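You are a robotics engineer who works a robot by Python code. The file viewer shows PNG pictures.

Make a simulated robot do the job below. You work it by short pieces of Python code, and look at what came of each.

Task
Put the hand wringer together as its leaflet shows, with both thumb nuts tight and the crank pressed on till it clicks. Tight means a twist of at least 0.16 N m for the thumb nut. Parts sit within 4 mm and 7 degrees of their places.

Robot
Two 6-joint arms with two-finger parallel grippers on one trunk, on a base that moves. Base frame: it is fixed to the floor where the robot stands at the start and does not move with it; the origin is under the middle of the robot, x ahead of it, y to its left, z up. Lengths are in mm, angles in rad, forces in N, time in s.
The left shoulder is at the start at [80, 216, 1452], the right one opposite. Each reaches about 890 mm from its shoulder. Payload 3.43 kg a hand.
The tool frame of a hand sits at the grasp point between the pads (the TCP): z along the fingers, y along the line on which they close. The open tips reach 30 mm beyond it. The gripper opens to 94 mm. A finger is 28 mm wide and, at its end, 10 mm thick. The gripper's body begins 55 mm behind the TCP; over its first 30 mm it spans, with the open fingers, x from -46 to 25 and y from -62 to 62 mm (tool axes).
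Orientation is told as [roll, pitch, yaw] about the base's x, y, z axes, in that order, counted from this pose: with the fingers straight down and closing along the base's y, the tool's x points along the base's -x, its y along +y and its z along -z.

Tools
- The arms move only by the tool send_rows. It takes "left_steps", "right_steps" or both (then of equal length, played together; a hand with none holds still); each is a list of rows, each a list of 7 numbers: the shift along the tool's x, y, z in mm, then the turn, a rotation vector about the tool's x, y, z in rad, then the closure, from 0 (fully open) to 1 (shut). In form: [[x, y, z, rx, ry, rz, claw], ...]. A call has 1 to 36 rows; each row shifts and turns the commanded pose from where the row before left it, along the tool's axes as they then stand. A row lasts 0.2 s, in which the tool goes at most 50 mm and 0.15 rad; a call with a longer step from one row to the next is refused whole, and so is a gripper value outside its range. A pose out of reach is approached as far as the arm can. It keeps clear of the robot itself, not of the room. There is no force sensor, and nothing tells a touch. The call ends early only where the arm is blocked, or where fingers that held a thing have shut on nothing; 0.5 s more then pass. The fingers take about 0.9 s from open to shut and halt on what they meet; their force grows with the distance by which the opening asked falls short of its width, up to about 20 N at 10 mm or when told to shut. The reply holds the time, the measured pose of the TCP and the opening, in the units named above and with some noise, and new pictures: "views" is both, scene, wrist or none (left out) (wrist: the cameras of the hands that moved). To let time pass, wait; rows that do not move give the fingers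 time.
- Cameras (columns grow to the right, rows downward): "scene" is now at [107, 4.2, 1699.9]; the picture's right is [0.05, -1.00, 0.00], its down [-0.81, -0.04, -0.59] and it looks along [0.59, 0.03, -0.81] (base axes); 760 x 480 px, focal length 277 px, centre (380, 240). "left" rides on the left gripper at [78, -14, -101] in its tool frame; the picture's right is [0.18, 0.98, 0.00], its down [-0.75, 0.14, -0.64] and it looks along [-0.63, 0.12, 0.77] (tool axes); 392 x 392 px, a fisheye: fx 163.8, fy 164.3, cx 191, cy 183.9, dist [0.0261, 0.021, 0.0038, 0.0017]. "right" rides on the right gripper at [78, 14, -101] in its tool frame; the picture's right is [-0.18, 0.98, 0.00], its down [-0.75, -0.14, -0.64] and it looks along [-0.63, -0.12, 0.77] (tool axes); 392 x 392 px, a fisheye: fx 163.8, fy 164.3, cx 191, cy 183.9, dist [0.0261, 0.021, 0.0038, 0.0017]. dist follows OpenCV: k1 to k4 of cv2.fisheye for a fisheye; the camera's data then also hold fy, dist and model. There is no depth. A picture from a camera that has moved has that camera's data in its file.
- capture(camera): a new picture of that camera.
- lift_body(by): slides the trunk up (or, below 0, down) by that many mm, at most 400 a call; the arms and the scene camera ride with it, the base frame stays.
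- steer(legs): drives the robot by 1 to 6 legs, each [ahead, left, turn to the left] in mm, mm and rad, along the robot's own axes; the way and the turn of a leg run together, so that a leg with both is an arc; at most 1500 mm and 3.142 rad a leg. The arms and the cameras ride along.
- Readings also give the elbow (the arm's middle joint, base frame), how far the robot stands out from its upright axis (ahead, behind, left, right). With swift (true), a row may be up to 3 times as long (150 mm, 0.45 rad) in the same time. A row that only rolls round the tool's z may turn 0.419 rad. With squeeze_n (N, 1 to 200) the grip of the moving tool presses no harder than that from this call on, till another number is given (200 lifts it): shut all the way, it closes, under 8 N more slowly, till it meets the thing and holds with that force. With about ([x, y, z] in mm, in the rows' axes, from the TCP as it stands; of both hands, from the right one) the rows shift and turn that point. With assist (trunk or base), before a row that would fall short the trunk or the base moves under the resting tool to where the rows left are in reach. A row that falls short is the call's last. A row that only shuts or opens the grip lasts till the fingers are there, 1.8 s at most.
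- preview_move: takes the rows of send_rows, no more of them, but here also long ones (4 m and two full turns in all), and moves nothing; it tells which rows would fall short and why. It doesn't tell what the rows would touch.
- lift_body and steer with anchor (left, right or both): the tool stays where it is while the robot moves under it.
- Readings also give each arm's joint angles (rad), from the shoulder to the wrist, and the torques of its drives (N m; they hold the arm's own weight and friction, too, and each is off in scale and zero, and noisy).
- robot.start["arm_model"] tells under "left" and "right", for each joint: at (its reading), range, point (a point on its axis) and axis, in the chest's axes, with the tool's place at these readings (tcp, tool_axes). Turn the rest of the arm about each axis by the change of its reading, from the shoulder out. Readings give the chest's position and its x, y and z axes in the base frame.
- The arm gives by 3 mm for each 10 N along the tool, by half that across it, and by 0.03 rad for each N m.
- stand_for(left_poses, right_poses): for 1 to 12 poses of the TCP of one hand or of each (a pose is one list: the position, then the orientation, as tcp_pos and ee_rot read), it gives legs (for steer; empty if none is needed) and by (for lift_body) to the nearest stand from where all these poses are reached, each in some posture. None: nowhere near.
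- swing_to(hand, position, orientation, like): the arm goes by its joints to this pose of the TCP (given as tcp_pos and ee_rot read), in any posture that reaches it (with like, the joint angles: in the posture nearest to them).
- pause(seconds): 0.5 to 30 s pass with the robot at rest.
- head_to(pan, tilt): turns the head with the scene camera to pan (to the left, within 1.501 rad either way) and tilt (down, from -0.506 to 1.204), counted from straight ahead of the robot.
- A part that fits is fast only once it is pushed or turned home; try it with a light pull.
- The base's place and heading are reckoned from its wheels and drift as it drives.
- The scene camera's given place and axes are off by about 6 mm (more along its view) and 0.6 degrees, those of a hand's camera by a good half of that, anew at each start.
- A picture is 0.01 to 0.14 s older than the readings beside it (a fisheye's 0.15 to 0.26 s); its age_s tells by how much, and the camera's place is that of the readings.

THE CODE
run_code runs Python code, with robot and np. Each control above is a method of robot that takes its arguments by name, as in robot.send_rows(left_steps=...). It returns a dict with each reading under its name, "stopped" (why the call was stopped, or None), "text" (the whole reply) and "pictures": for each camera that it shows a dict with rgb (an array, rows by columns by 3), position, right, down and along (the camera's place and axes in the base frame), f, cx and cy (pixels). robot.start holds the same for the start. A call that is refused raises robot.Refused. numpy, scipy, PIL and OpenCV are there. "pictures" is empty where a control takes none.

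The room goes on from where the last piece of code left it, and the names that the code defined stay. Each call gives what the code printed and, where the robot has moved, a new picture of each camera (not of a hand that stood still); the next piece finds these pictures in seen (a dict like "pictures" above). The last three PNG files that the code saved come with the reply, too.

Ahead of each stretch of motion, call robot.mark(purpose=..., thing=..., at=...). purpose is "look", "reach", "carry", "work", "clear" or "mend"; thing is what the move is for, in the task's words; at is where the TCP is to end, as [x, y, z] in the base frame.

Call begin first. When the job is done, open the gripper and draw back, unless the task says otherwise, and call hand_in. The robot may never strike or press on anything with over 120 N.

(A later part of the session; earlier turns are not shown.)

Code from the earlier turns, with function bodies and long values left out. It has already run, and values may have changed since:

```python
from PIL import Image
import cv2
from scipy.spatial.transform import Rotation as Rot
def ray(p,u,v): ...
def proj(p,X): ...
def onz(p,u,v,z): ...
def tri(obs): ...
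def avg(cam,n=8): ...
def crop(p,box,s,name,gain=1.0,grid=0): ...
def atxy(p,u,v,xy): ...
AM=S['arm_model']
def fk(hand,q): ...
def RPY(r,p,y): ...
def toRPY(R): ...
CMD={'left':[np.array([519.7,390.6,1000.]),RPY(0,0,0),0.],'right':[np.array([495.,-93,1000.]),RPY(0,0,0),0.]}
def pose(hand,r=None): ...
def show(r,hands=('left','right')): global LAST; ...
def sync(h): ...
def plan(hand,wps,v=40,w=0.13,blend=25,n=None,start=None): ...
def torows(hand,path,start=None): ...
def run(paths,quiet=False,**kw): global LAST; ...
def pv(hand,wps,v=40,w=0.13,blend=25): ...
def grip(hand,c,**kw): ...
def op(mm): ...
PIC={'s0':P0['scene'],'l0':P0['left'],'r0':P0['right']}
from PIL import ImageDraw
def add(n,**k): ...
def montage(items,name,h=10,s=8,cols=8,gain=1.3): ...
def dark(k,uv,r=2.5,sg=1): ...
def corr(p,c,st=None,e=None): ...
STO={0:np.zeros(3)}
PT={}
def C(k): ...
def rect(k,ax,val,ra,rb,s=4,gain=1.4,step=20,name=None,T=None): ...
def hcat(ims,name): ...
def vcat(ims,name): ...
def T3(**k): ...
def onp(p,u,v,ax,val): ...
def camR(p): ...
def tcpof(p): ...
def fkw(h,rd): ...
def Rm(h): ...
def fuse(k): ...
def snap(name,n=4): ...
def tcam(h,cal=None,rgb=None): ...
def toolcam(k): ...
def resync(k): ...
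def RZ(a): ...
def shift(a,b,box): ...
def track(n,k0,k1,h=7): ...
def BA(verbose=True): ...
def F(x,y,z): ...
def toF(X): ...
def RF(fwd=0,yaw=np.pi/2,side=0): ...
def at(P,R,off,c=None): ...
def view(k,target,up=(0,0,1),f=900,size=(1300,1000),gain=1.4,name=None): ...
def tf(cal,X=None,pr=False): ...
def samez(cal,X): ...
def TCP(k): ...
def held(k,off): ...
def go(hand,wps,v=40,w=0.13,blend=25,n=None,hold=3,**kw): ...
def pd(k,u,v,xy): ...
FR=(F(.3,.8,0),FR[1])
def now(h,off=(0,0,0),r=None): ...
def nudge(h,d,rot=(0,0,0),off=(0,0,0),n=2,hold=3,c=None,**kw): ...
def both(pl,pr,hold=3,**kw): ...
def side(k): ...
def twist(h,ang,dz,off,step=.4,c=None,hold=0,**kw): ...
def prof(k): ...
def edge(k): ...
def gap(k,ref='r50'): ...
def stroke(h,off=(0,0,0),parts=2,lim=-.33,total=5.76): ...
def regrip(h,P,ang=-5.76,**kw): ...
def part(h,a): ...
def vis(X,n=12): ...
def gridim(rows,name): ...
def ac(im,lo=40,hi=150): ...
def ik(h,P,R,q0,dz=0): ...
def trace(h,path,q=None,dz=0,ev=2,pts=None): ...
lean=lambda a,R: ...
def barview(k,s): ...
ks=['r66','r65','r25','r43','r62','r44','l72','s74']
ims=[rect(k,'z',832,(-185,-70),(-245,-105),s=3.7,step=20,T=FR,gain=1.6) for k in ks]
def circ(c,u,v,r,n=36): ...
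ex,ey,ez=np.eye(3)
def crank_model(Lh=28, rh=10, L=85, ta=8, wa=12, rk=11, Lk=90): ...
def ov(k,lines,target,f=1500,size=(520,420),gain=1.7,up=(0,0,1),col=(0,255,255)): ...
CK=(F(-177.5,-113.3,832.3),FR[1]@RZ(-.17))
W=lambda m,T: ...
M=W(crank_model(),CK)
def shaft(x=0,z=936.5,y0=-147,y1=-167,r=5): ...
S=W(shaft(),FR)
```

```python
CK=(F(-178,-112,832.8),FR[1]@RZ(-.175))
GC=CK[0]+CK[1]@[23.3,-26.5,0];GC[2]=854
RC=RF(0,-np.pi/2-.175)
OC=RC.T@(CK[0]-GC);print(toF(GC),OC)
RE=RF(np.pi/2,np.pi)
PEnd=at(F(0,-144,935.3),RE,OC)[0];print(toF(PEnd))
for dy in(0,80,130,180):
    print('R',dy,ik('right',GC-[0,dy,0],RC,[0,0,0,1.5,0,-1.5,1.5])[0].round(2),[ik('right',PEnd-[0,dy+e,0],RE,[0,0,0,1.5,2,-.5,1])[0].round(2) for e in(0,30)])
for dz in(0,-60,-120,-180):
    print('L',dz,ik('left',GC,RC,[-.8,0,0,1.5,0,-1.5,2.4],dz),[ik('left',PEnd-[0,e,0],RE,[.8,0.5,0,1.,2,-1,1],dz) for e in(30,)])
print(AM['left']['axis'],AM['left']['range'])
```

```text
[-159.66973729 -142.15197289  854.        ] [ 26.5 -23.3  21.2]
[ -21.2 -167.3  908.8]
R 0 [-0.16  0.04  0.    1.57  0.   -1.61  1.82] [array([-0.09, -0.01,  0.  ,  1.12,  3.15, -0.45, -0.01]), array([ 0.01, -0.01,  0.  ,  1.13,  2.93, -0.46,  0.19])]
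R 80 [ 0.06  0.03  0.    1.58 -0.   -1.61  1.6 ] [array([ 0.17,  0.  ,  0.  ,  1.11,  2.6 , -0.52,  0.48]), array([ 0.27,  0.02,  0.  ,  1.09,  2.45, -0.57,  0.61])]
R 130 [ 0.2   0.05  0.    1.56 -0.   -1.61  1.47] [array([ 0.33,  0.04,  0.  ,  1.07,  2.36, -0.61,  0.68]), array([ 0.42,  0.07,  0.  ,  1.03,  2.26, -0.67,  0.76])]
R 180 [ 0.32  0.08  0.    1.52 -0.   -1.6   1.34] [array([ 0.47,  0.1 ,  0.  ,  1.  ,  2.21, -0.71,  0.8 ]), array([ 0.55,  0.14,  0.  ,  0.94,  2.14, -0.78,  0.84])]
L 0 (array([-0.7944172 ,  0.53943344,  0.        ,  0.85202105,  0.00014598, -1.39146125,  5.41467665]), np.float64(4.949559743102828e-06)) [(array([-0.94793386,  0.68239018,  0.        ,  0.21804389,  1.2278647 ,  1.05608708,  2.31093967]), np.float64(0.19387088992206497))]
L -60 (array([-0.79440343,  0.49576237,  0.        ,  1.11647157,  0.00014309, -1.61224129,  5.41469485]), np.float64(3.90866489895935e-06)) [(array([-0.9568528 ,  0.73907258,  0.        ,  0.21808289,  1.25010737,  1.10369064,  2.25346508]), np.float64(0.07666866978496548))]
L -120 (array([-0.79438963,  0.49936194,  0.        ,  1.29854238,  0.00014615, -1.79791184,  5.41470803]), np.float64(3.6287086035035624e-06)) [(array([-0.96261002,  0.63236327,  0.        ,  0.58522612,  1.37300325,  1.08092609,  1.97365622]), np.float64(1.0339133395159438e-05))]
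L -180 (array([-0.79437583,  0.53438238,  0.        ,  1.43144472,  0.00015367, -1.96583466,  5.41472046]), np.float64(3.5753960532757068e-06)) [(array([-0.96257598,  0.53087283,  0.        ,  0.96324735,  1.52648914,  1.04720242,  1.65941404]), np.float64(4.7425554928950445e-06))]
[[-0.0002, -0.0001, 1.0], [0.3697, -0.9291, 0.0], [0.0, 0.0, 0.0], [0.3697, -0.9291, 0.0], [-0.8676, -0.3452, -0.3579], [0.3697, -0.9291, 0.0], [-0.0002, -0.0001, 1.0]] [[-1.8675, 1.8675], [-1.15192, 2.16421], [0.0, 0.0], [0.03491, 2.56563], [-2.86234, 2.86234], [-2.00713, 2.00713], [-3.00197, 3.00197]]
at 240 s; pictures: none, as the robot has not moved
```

```python
p0,R0_,_=CMD['right']
st=[p0+[0,0,-1.5],R0_,op(26)]
wr=[(F(-105,-22,979),R0_),(F(-150,-70,965),RF(.8,.35)),(F(-160,-120,930),RF(.25,-.95),op(30)),(GC+[0,0,42],RC,op(30))]
pr=plan('right',wr,w=.14,start=st);trace('right',pr,pts=[[100,14,-101],[0,0,30]],ev=3)
t=robot.preview_move(right_steps=torows('right',pr))['text'];print(t,len(pr))
if t.startswith('every'):
    nudge('right',[0,0,-1.5],n=1,hold=0,quiet=True)
    robot.mark(purpose='clear',thing='yellow guard bar',at=[float(x) for x in wr[0][0]])
    grip('right',op(26),quiet=True)
    run({'right':pr[:2]},quiet=True)
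    robot.mark(purpose='reach',thing='crank',at=[float(x) for x in GC])
    run({'right':pr[2:]+pr[-1:]*2})
    snap('r79');snap('s79');held('r79',OC)
    crop(PIC['s79'],(330,200,470,300),9,'b.png',1.2)
    M=W(crank_model(Lh=27.3,rh=10.5,L=82.5),CK)
    ov('r79',M,CK[0]+CK[1]@[30,-30,0],f=1300,size=(1000,900),up=CK[1][:,0],gain=1.4).save('a.png')
```

```text
0 [-78. -21. 979.] [-0.62 -0.14  1.51 -1.9  -0.58  0.38]  [-179. -121.  965.] [-48. -21. 979.]
3 [-114.  -32.  976.] [-0.71 -0.23  1.68 -1.49 -0.7   0.25]  [-227. -117.  955.] [-85. -34. 972.]
6 [-128.  -46.  972.] [-0.69 -0.26  1.83 -1.03 -0.82  0.17]  [-255. -107.  949.] [-100.  -50.  961.]
9 [-141.  -60.  968.] [-0.59 -0.28  1.97 -0.62 -0.94  0.13]  [-278.  -96.  955.] [-116.  -62.  950.]
12 [-151.  -74.  962.] [-0.48 -0.27  2.04 -0.34 -1.09  0.22]  [-293.  -81.  967.] [-130.  -75.  940.]
15 [-154.  -89.  951.] [-0.44 -0.2   2.01 -0.29 -1.29  0.54]  [-289.  -52.  979.] [-137.  -92.  927.]
18 [-157. -104.  941.] [-0.36 -0.14  1.98 -0.19 -1.46  0.82]  [-267.  -33.  997.] [-145. -107.  914.]
21 [-160. -119.  930.] [-0.25 -0.09  1.92 -0.05 -1.59  1.08]  [-233.  -29. 1015.] [-152. -119.  901.]
24 [-160. -130.  914.] [-0.21 -0.02  1.83 -0.04 -1.67  1.44]  [-184.  -27. 1010.] [-156. -131.  884.]
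27 [-160. -141.  898.] [-0.16  0.03  1.72 -0.01 -1.73  1.77]  [-135.  -43.  999.] [-159. -141.  868.]
28 [-160. -142.  896.] [-0.16  0.04  1.7   0.   -1.74  1.82]  [-128.  -46.  997.] [-160. -142.  866.]
every row is in reach 29
t 248.0 stopped None chest [218.0, -135.1, 1443.8]
right [668.6, -286.8, 896.8] [0.002, -0.002, -1.645] open 28.7 | cmd [ 666.7 -287.   896. ] [ 0.     0.    -1.649]
   q [-0.155, 0.045, 0.0, 1.695, -0.002, -1.738, 1.817] tq [0.75, 10.38, -1.94, 7.23, 0.0, 0.17, -0.05]
r79 tcp [ 668.  -287.5  896.5] [ 0.0021 -0.0012 -1.6468] d [-0.8 -0.8  0.2] [0.6 0.7 0.3] [ 0.4  0.2 -0.9]
held [-176.8 -112.7  875.2] rpy [ 0.0021 -0.0012 -1.7438]
at 248 s; pictures: scene, right, b.png, a.png
```

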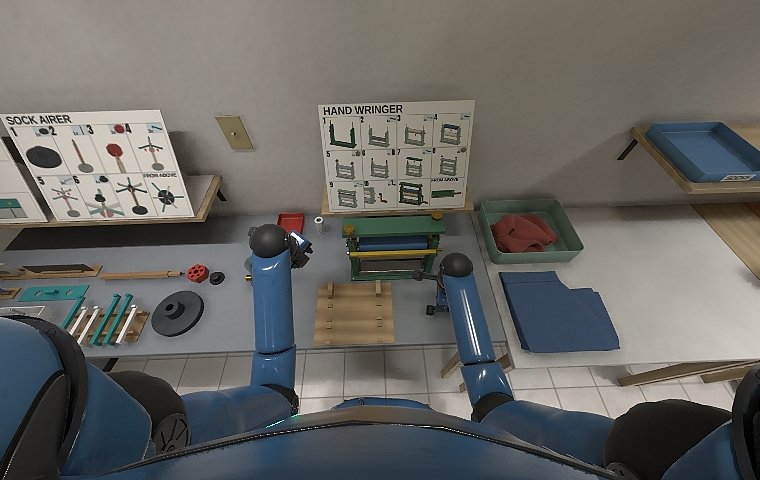

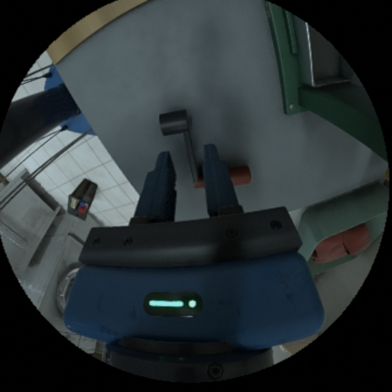

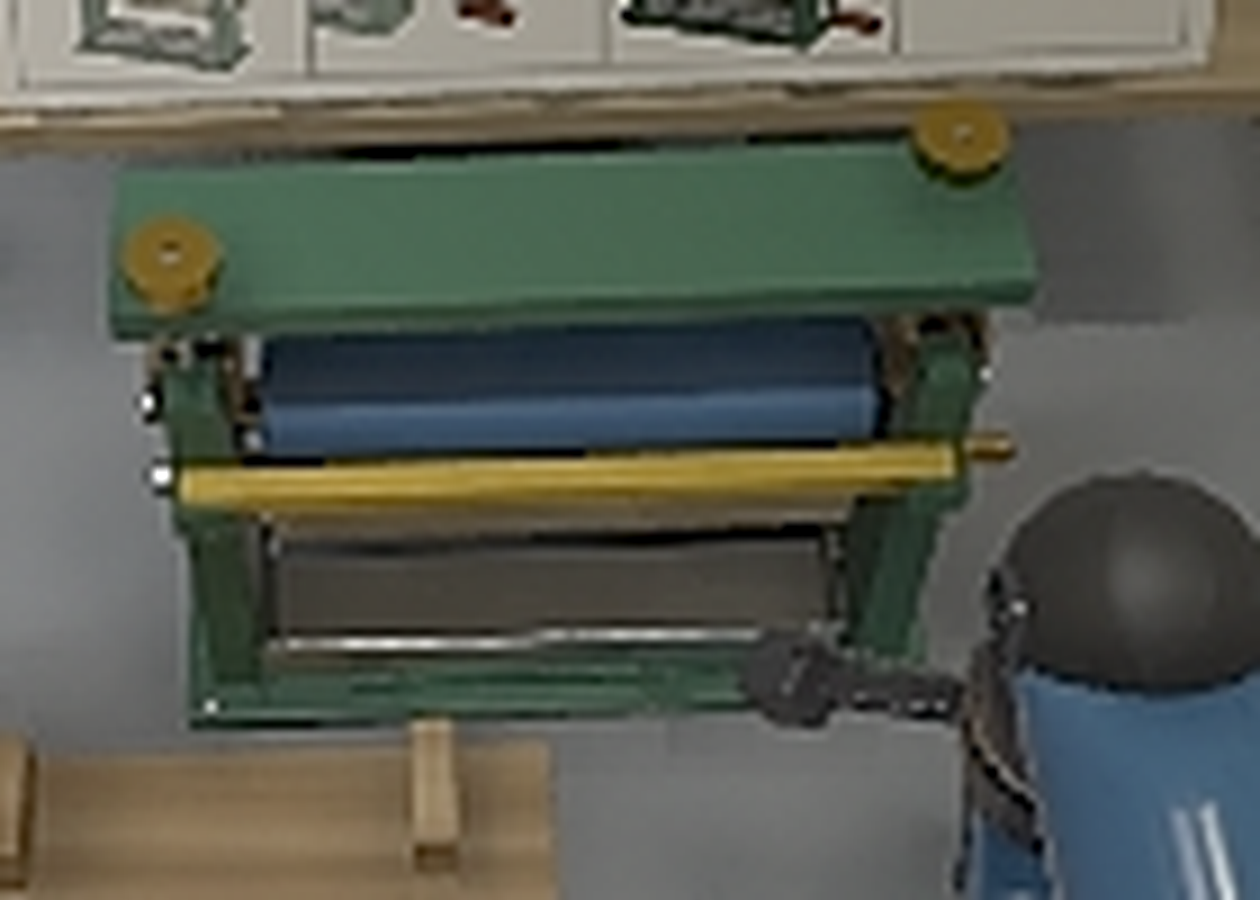

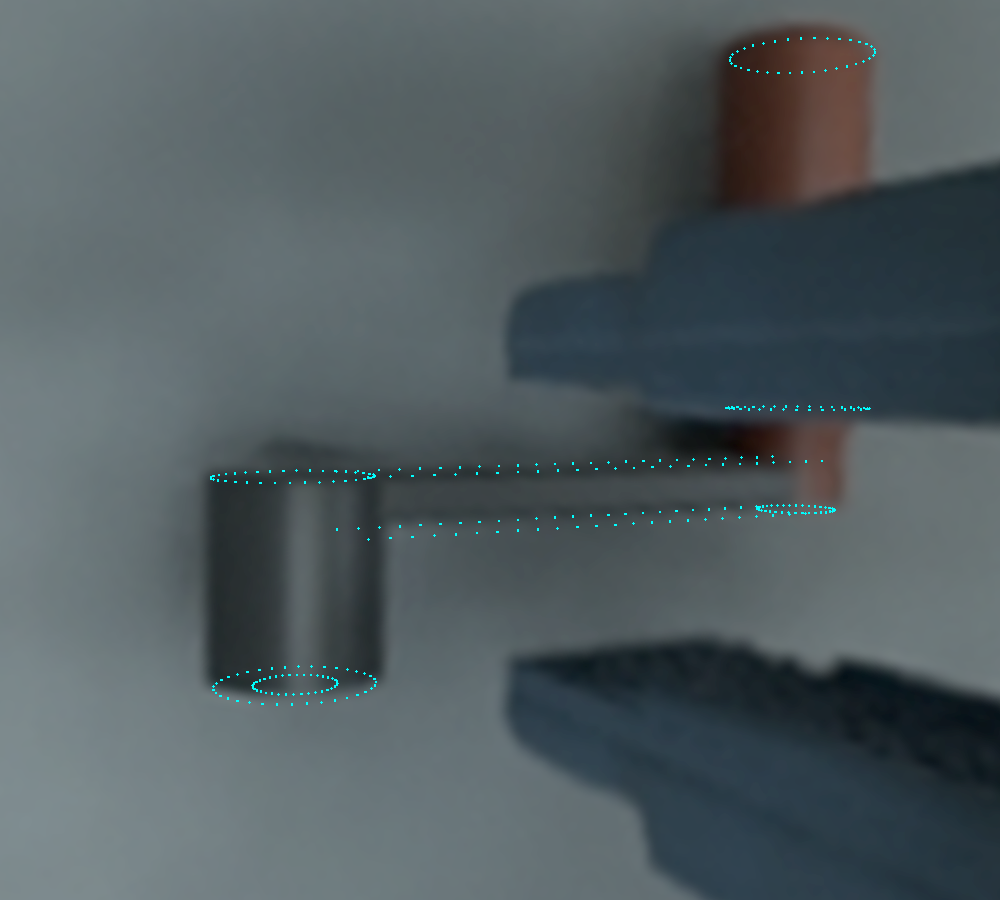

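```python
robot.mark(purpose='reach',thing='crank',at=[float(x) for x in GC])
r=robot.steer(legs=[[0,130,0]],anchor='right');LAST=r
print(r['text'])
STAND=3;STO[3]=np.zeros(3)
snap('r80');snap('s80');snap('l80');held('r80',OC);resync('l80')
CK=(F(-177.6,-112.1,833.3),FR[1]@RZ(-.175))
M=W(crank_model(Lh=27.3,rh=11,L=82),CK)
hcat([ov(k,M,CK[0]+CK[1]@[30,-30,0],f=1000,size=(750,700),up=CK[1][:,0],gain=1.4) for k in('r79','r80')],'a.png')
print({k:toF(v).round(1).tolist() for k,v in PT.items()})
```

```text
clock: 251.4
left_tcp_pos: [710.2, 256.1, 1048.3]
left_ee_rot: [0.334, 0.26, -2.131]
left_opening: 42.3
left_joint angles: [0.101, 0.051, 0.0, 2.126, 0.016, -1.756, -2.283]
left_joint torques: [-0.86, 7.79, -0.9, 5.76, -0.05, 0.59, -0.1]
left_elbow: [346.2, 216.6, 1085.1]
right_tcp_pos: [668.1, -286.8, 897.2]
right_ee_rot: [0.004, -0.002, -1.645]
right_opening: 28.7
right_joint angles: [0.194, 0.051, 0.0, 1.691, 0.0, -1.738, 1.466]
right_joint torques: [0.89, 10.56, -1.81, 6.99, 0.01, 0.16, 0.01]
right_elbow: [352.6, -229.7, 1084.9]
trunk travel left (down, up): [-776.0, 64.0]
robot x, y, heading: [216.6, -4.4, 0.011]
stands out: [542.0, 397.0, 373.0, 371.0]
chest position: [213.9, -5.8, 1444.7]
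chest axes: [[0.9999, 0.0137, -0.0002], [-0.0137, 0.9999, 0.0007], [0.0002, -0.0007, 1.0]]
head pan, tilt: [0.052, 0.939]
r80 tcp [ 667.1 -287.8  897.1] [ 0.0037 -0.0007 -1.6453] d [-0.3 -1.2 -0.2] [1.  1.  0.1] [-1.2  0.4  0.2]
l80 tcp [ 709.7  255.8 1047.6] [ 0.3346  0.26   -2.1307] d [-0.3 -0.4 -1.1] [0.5 0.3 0.7] [-0.3  0.2  0.8]
held [-177.7 -112.9  875.8] rpy [ 0.0037 -0.0007 -1.7423]
{'nut1': [-160.2, 499.7, 837.1], 'nut2': [79.8, 419.8, 837.2], 'fscrew': [-71.7, 444.7, 826.3], 'ftop': [-23.9, 444.5, 924.7], 'barL': [-102.7, 254.6, 870.9], 'barR': [-65.7, 4.8, 870.7], 'cart': [180.1, 264.4, 893.6], 'spr1': [-223.2, 349.4, 853.9], 'studL': [-18.5, 124.8, 1092.1], 'hub': [1.8, 684.5, 851.3], 'scrFL': [-38.2, 134.5, 831.1], 'baseBL': [44.0, 139.8, 830.1], 'scrFR': [-39.1, -134.1, 831.3], 'RinF': [-29.4, -115.3, 831.2], 'LoutF': [-28.6, 132.0, 831.2], 'LoutB': [29.6, 133.2, 830.6], 'spr2': [-229.5, -56.0, 854.0], 'seamLo': [-28.8, 133.7, 928.6], 'seamLi': [-26.6, 117.0, 925.6], 'RtopIF': [-30.3, -118.3, 1022.9], 'RtopOF': [-30.0, -133.4, 1024.7], 'studR': [17.9, -124.4, 1092.3], 'spig1': [-156.6, 418.4, 867.9], 'b1c': [-143.4, 435.5, 855.7], 'b1d': [-168.9, 435.9, 855.0]}
at 251 s; pictures: scene, left, a.png
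```

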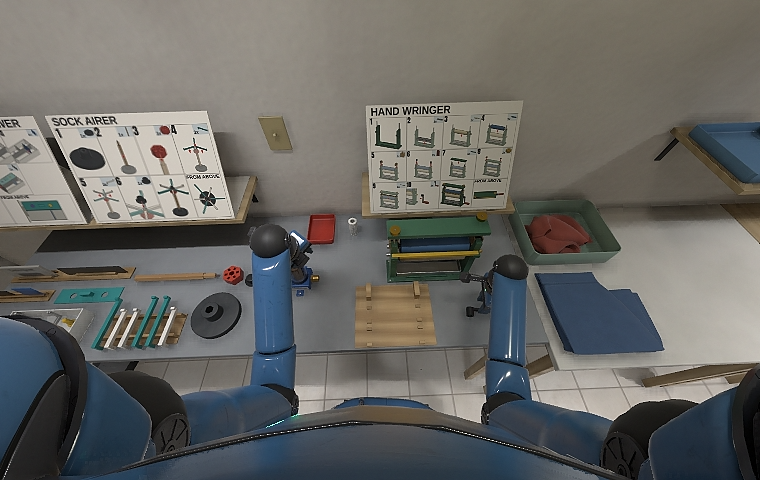

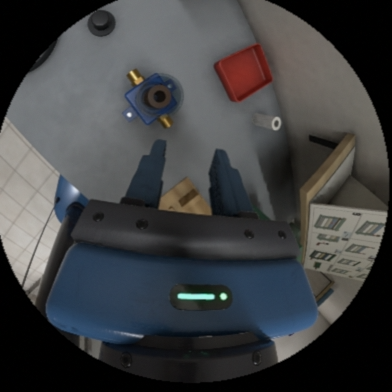

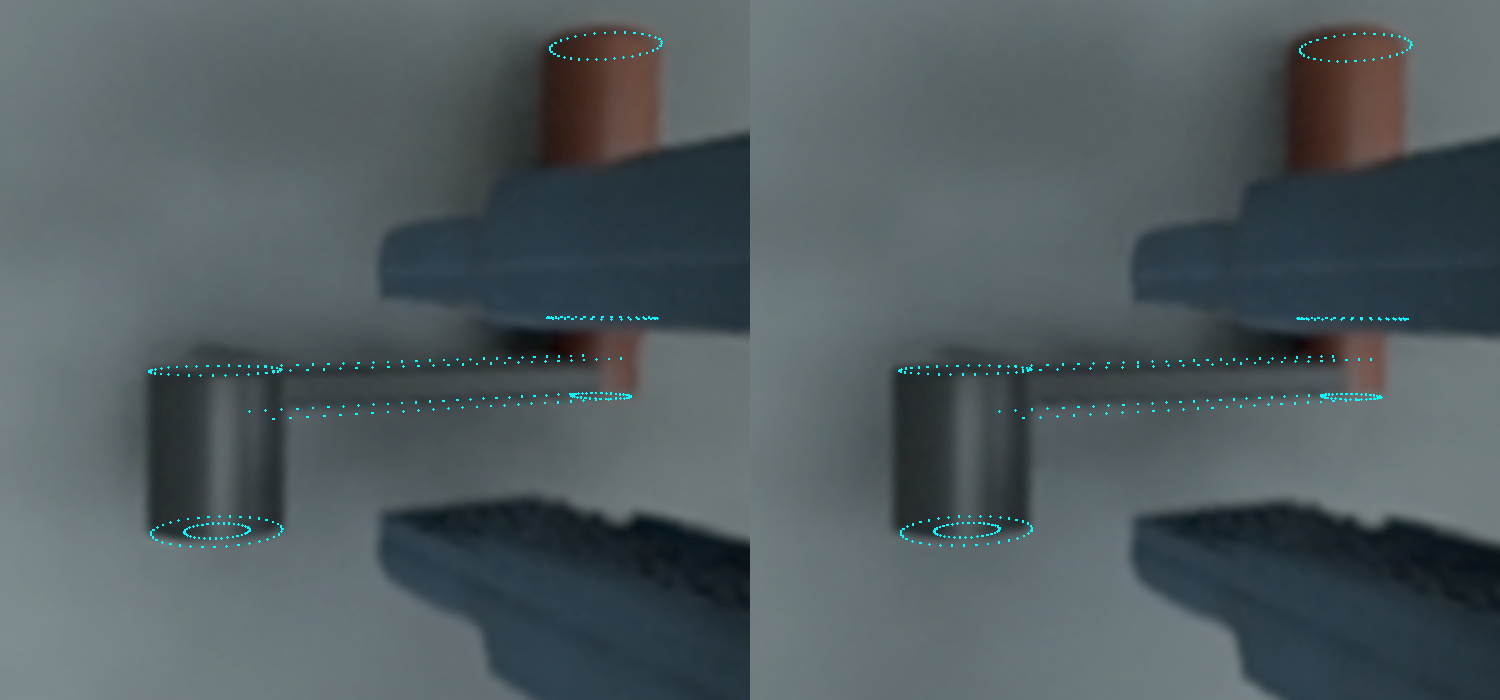

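```python
resync('r80')
CK=(F(-177.5,-111.6,833.3),FR[1]@RZ(-.175))
GC=CK[0]+CK[1]@[23.6,-27,0];GC[2]=854
go('right',[(GC,RC,op(22))],n=5,hold=1)
print(CK[1].T@(pose('right')[0]-CK[0]))
if LAST['right_tcp_pos'][2]<856.5:
    grip('right',1)
snap('r81');t,R=TCP('r81');print(R.T@(CK[0]-t),Rot.from_matrix(RC.T@R).as_rotvec())
M=W(crank_model(Lh=27.3,rh=11,L=82),CK)
ov('r81',M,CK[0]+CK[1]@[25,-15,0],f=1300,size=(1000,900),up=CK[1][:,0],gain=1.6).save('a.png')
```

```text
t 252.8 stopped None chest [213.5, -5.0, 1443.4]
right [666.4, -286.5, 854.2] [0.0, -0.002, -1.645] open 22.2 | cmd [ 667.5 -287.1  854. ] [ 0.     0.    -1.649]
   q [0.19, 0.052, 0.0, 1.553, 0.0, -1.606, 1.47] tq [1.62, 10.92, -1.9, 6.99, 0.05, 0.26, -0.04]
[ 22.49533733 -26.4838147   20.9       ]
t 254.0 stopped None chest [213.5, -5.0, 1443.4]
right [666.7, -286.6, 854.3] [0.0, -0.002, -1.645] open 6.4 | cmd [ 667.5 -287.1  854. ] [ 0.     0.    -1.649]
   q [0.19, 0.054, 0.0, 1.552, 0.0, -1.607, 1.468] tq [0.98, 11.07, -1.78, 7.28, -0.02, 0.17, 0.0]
r81 tcp [ 666.4 -286.2  853.8] [-0.0006 -0.001  -1.6448] d [ 0.2 -0.1  0.1] [ 0.3 -0.4  0.5] [-1.1  1.  -1. ]
[ 26.32835139 -22.30723239  20.53279944] [ 0.0006245  -0.00095848 -0.00399183]
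at 254 s; pictures: scene, right, a.png
```

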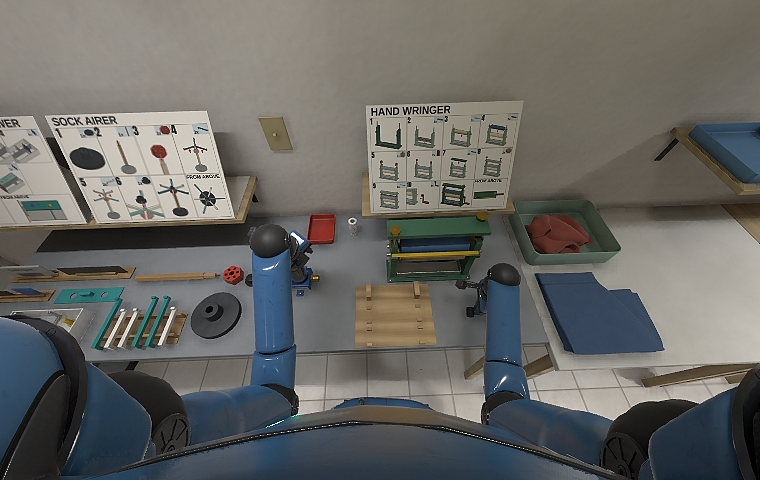

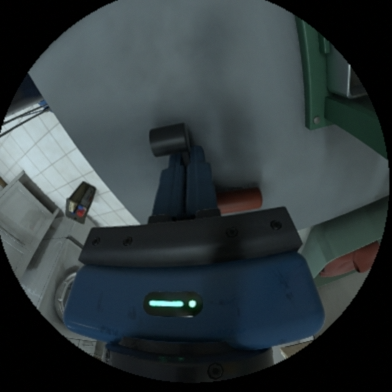

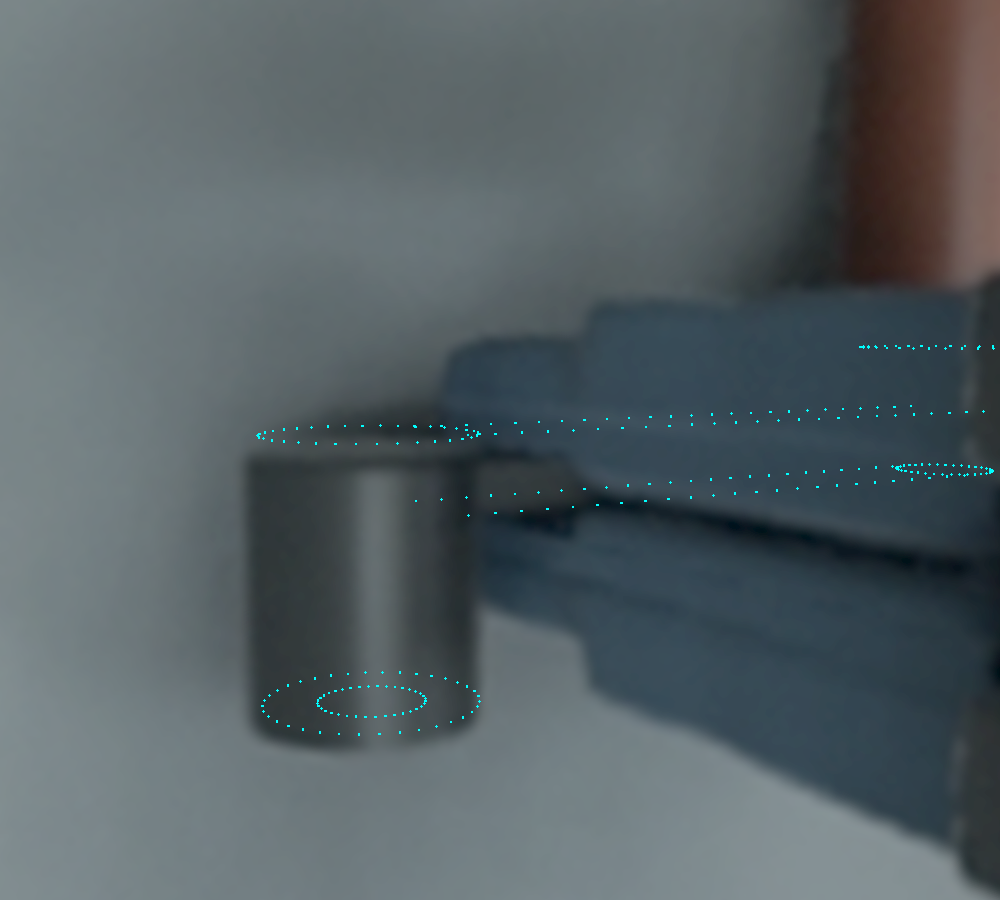

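```python
resync('r81')
OC=np.array([27.0,-24.1,20.5])
RCT=np.array([[0,1,0],[1,0,0],[0,0,-1.]])  # crank axes in tool
def cm(k,off=None):
    t,R=TCP(k);return W(crank_model(Lh=27.1,rh=11,L=82),(t+R@(OC if off is None else off),R@RCT))
t,R=TCP('r81')
ov('r81',cm('r81'),t+R@[0,10,20],f=1100,size=(1100,900),up=R[:,0],gain=1.6).save('a.png')
wc=[(F(-158,-148,895),RC),(F(-125,-205,925),RF(.75,-2.6)),(F(-55,-206,913),RF(1.5,-3.1)),at(F(0,-171,935.3),RE,OC)]
pc=plan('right',wc,blend=35)
trace('right',pc,pts=[OC,[-55,66,20],[-55,0,20],[100,14,-101]],ev=1)
print(robot.preview_move(right_steps=torows('right',pc))['text'])
```

```text
0 [-159. -144.  870.] [ 0.2   0.06  1.6  -0.   -1.66  1.46]  [-178. -113.  849.] [-104. -209.  850.] [-169. -198.  850.] [-128.  -48.  971.]
1 [-157. -149.  890.] [ 0.22  0.06  1.66  0.02 -1.7   1.48]  [-175. -118.  869.] [-103. -216.  870.] [-168. -203.  869.] [-126.  -55.  993.]
2 [-154. -156.  899.] [ 0.26  0.04  1.71  0.07 -1.67  1.52]  [-167. -122.  878.] [-104. -226.  881.] [-167. -208.  876.] [-122.  -68. 1007.]
3 [-150. -162.  903.] [ 0.3   0.02  1.74  0.13 -1.61  1.58]  [-158. -127.  882.] [-105. -237.  886.] [-166. -212.  876.] [-119.  -81. 1016.]
4 [-146. -169.  906.] [ 0.34 -0.01  1.77  0.18 -1.54  1.64]  [-149. -132.  887.] [-107. -247.  890.] [-164. -216.  876.] [-118.  -95. 1025.]
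5 [-142. -176.  910.] [ 0.38 -0.03  1.79  0.23 -1.46  1.69]  [-141. -138.  891.] [-110. -256.  893.] [-162. -220.  877.] [-117. -109. 1033.]
6 [-138. -182.  913.] [ 0.41 -0.06  1.8   0.29 -1.38  1.74]  [-132. -145.  897.] [-112. -265.  896.] [-159. -223.  877.] [-118. -122. 1041.]
7 [-134. -189.  917.] [ 0.44 -0.08  1.81  0.33 -1.29  1.8 ]  [-123. -151.  902.] [-115. -273.  898.] [-156. -226.  877.] [-119. -135. 1048.]
8 [-131. -195.  920.] [ 0.47 -0.11  1.81  0.38 -1.2   1.85]  [-115. -159.  908.] [-117. -280.  900.] [-152. -229.  877.] [-121. -148. 1054.]
9 [-126. -202.  923.] [ 0.48 -0.13  1.81  0.43 -1.1   1.9 ]  [-106. -166.  914.] [-119. -287.  901.] [-147. -232.  877.] [-124. -160. 1060.]
10 [-119. -205.  924.] [ 0.5  -0.14  1.78  0.52 -0.99  1.9 ]  [ -96. -170.  919.] [-115. -289.  897.] [-137. -231.  875.] [-128. -171. 1062.]
11 [-109. -205.  922.] [ 0.52 -0.14  1.72  0.66 -0.89  1.85]  [ -85. -171.  922.] [-105. -287.  891.] [-123. -227.  870.] [-131. -180. 1061.]
12 [ -99. -205.  921.] [ 0.53 -0.13  1.65  0.84 -0.8   1.77]  [ -74. -172.  925.] [ -93. -285.  884.] [-107. -224.  866.] [-135. -188. 1058.]
13 [ -89. -206.  919.] [ 0.54 -0.12  1.57  1.05 -0.71  1.65]  [ -63. -174.  928.] [ -81. -283.  877.] [ -92. -220.  862.] [-139. -196. 1052.]
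14 [ -78. -206.  917.] [ 0.53 -0.1   1.48  1.3  -0.65  1.48]  [ -53. -176.  931.] [ -69. -281.  871.] [ -76. -216.  859.] [-143. -203. 1044.]
15 [ -68. -206.  915.] [ 0.51 -0.07  1.37  1.59 -0.61  1.27]  [ -44. -178.  934.] [ -56. -278.  866.] [ -60. -213.  858.] [-146. -209. 1035.]
16 [ -55. -205.  913.] [ 0.48 -0.03  1.24  1.91 -0.61  1.03]  [ -32. -179.  936.] [ -39. -274.  861.] [ -41. -208.  856.] [-145. -213. 1024.]
17 [ -36. -200.  910.] [ 0.44  0.04  1.1   2.16 -0.64  0.84]  [ -14. -175.  936.] [ -17. -267.  856.] [ -17. -201.  855.] [-134. -212. 1014.]
18 [ -21. -195.  908.] [ 0.4   0.09  1.01  2.28 -0.66  0.74]  [   0. -171.  935.] [  -0. -261.  853.] [  -1. -195.  853.] [-121. -209. 1008.]
every row is in reach
at 254 s; pictures: scene, a.png
```

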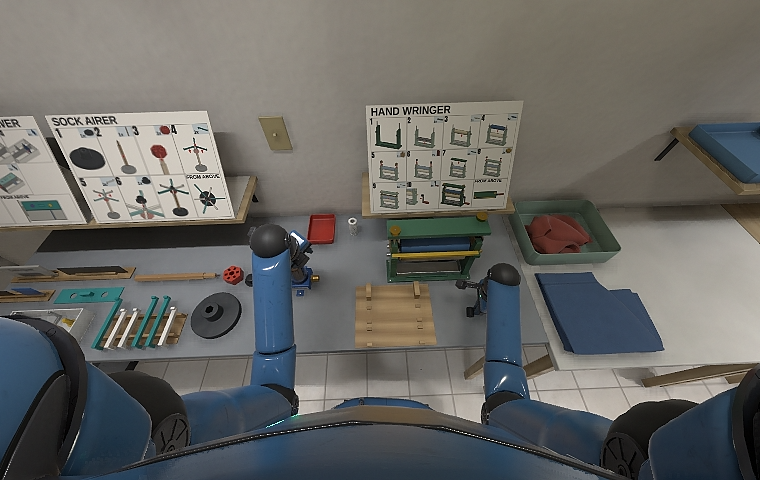

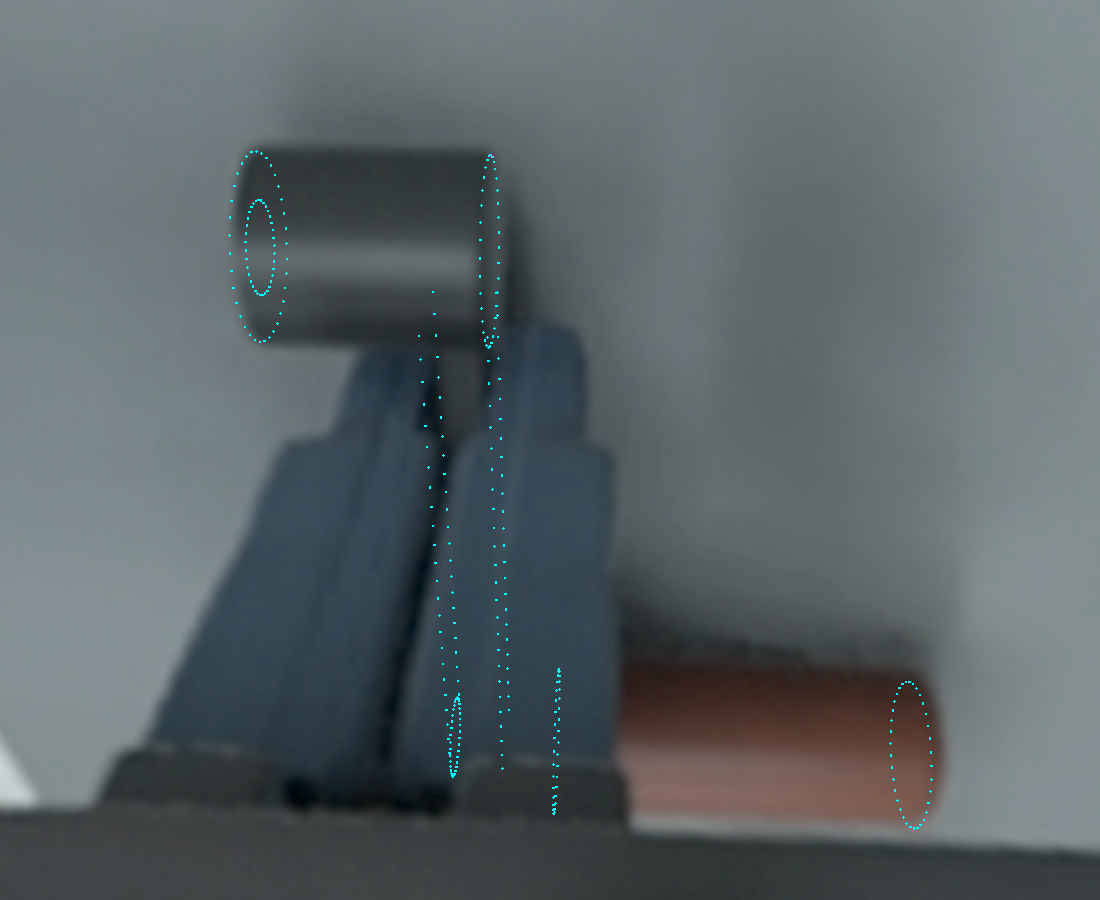

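```python
OC=np.array([27.2,-24.1,20.5])
robot.mark(purpose='carry',thing='crank',at=[float(x) for x in at(F(0,-146,935.3),RE,OC)[0]])
run({'right':pc+pc[-1:]*3})
snap('r82');snap('s82');held('r82',OC)
SH=dict(x=0,z=935.3,y0=-144,y1=-164)
def cview(k,s,model=True):
    S=W(shaft(**SH),FR);M=cm(k)[:4];t,R=TCP(k)
    print('tilt',(FR[1].T@Rot.from_matrix(R@RE.T).as_rotvec()).round(4))
    ov(k,S+M if model else [],F(0,-175,925),f=1200,size=(1400,900),gain=1.7).save('a.png')
    hcat([ov(s,m,F(0,-165,935),f=7000,size=(700,600),gain=1.5) for m in([],S+M)],'b.png')
cview('r82','s82')
```

```text
t 258.5 stopped None chest [213.0, -5.0, 1443.4]
code5:50: UserWarning: Gimbal lock detected. Setting third angle to zero since it is not possible to uniquely determine all angles.
  if not quiet: show(r,paths.keys())
right [811.2, -326.1, 908.6] [-1.01, 1.567, 2.229] open 6.4 | cmd [ 810.4 -326.2  908.3] [3.045 1.571 0.   ]
   q [0.4, 0.086, 0.0, 1.012, 2.286, -0.66, 0.74] tq [0.59, 12.15, -1.69, 7.47, 0.59, -0.8, -0.02]
r82 tcp [ 811.2 -325.9  908.1] [-0.9216  1.567   2.3163] d [ 1.   0.2 -0.4] [ 0.  -0.2  0.5] [-2.1  0.1 -0.2]
held [   0.9 -170.8  935.3] rpy [-0.9216  1.567   2.2193]
tilt [ 0.0031  0.0023 -0.0007]
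at 259 s; pictures: scene, right, a.png, b.png
```

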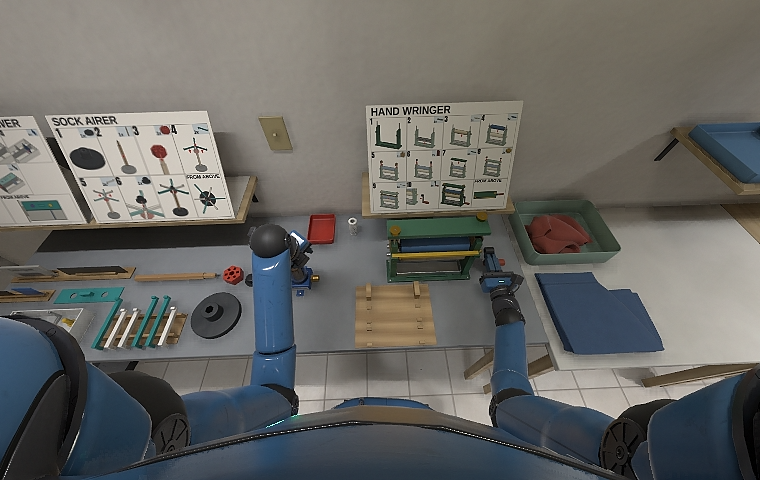

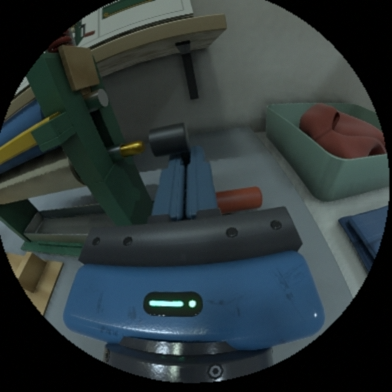

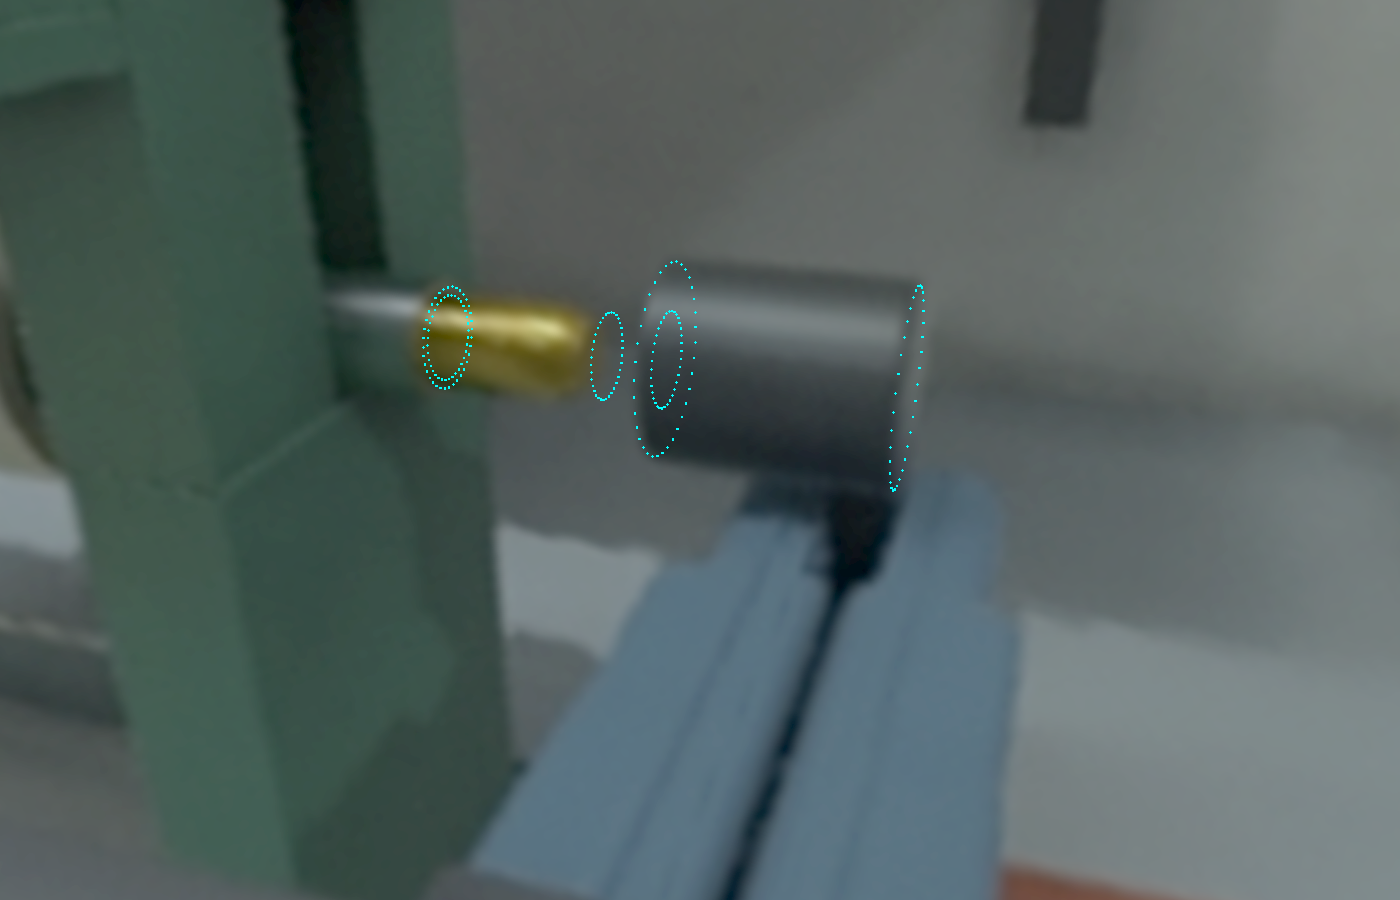

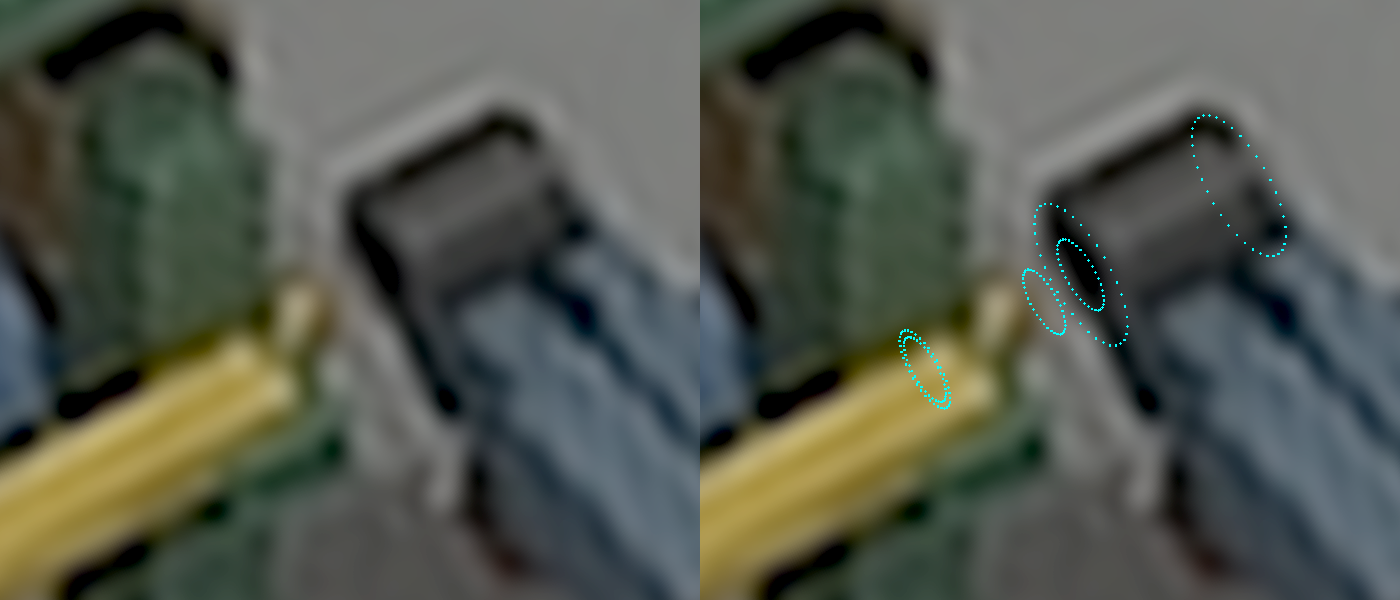

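```python
import warnings;warnings.filterwarnings('ignore')
print(toF(C('r82')['position']))
def fm():
    L=[]
    for x,y in((-30,-115),(-30,-135),(30,-135),(-30,115),(-30,135),(30,115)): L.append(np.array([[x,y,831],[x,y,1023]]))
    for x in(-6.5,6.5): L.append(np.array([[x,-135,929.3],[x,-135,990]]))
    L+= [np.array([[-30,-135,929.3],[30,-135,929.3]]),np.array([[-30,-135,929.3],[-30,-115,929.3]]),np.array([[-30,-135,830.5],[30,-135,830.5]])]
    for z in(970,985): L+=[np.array([[-30,-135,z],[-46.3,-135,z]]),np.array([[-46.3,-115,z],[-46.3,-135,z]])]
    L.append(np.array([[-46.3,-135,970],[-46.3,-135,985]]))
    L.append(circ([0,-146,983.5],ex,ez,6))
    L.append(np.array([[-41,-115,985.5],[-41,115,985.5]]))
    return L
ac(ov('r82',W(fm(),FR)+W(shaft(0,935.3,-142.5,-160.5),FR),F(-15,-125,945),f=750,size=(1200,1200),gain=1.9),40,170).save('a.png')
hcat([ac(rect('r82','y',-135,(880,1030),(-60,45),s=7,step=10,T=FR,gain=1.9),40,170),ac(rect('r82','x',-30,(880,1030),(-150,-100),s=7,step=10,T=FR,gain=1.9),40,170)],'b.png')
```

```text
[-118.31091845 -210.88970816  986.58945685]
at 259 s; pictures: a.png, b.png
```

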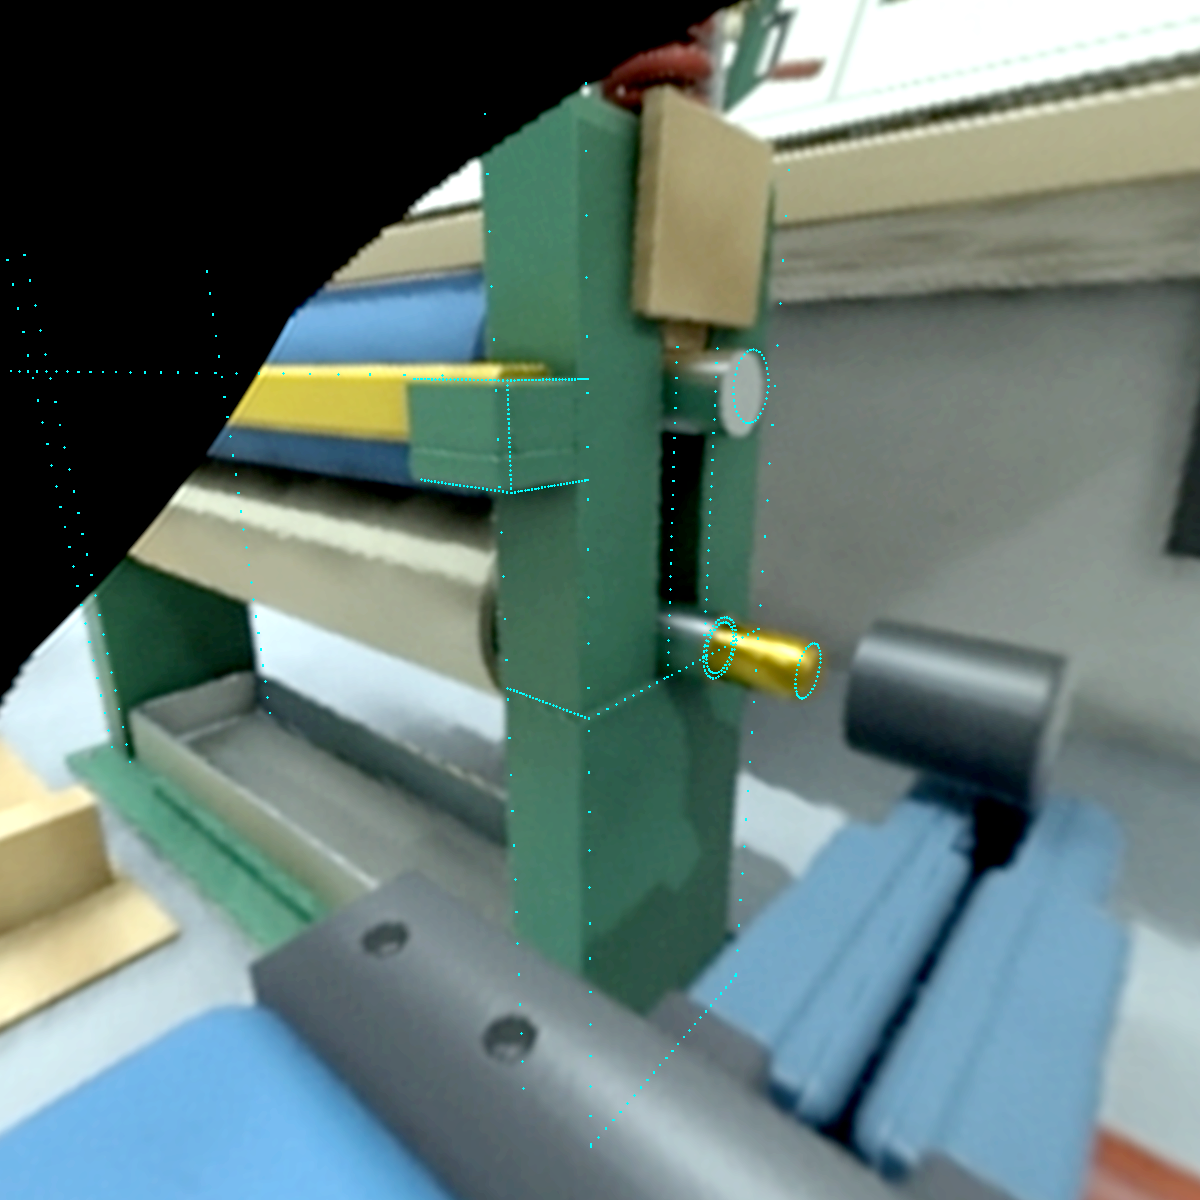

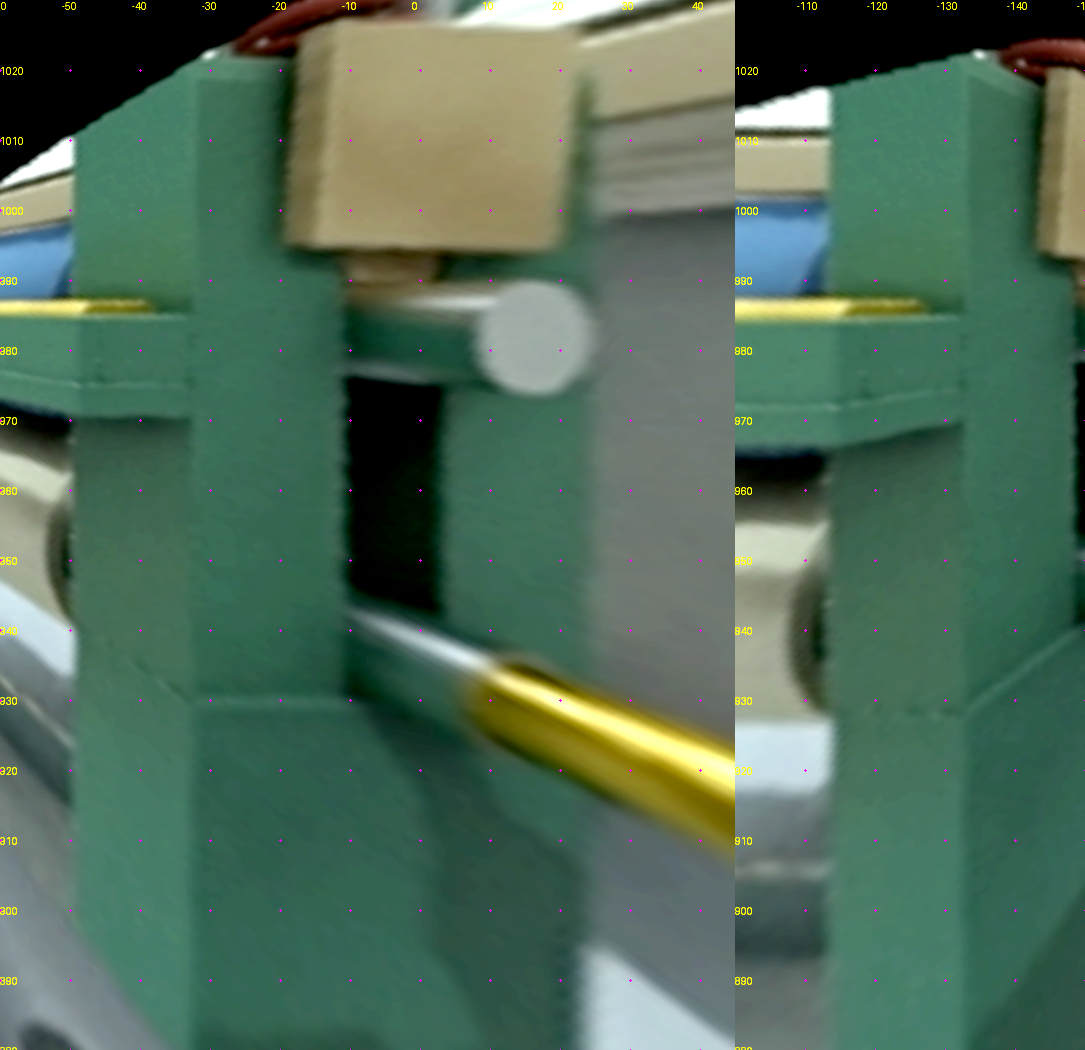

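```python
nudge('right',[-.3,13.5,-.2],n=4)
snap('r83');snap('s83');held('r83',OC)
SH=dict(x=0,z=935.3,y0=-142.5,y1=-160.5)
cview('r83','s83')
```

```text
t 260.0 stopped None chest [213.6, -5.1, 1443.4]
right [809.3, -312.6, 907.6] [-0.879, 1.569, 2.357] open 6.4 | cmd [ 808.8 -312.8  908.1] [3.045 1.571 0.   ]
   q [0.363, 0.066, 0.0, 1.035, 2.327, -0.634, 0.71] tq [0.88, 11.72, -1.62, 7.82, 0.66, -0.98, -0.04]
r83 tcp [ 809.6 -312.4  907.3] [-1.0656  1.5672  2.1718] d [ 1.2 -0.  -0.1] [-0.3 -0.2  0.3] [-1.9  0.5 -0.3]
held [   0.6 -157.2  934.6] rpy [-1.0656  1.5672  2.0748]
tilt [ 0.0031  0.0017 -0.0012]
at 260 s; pictures: scene, right, a.png, b.png
```

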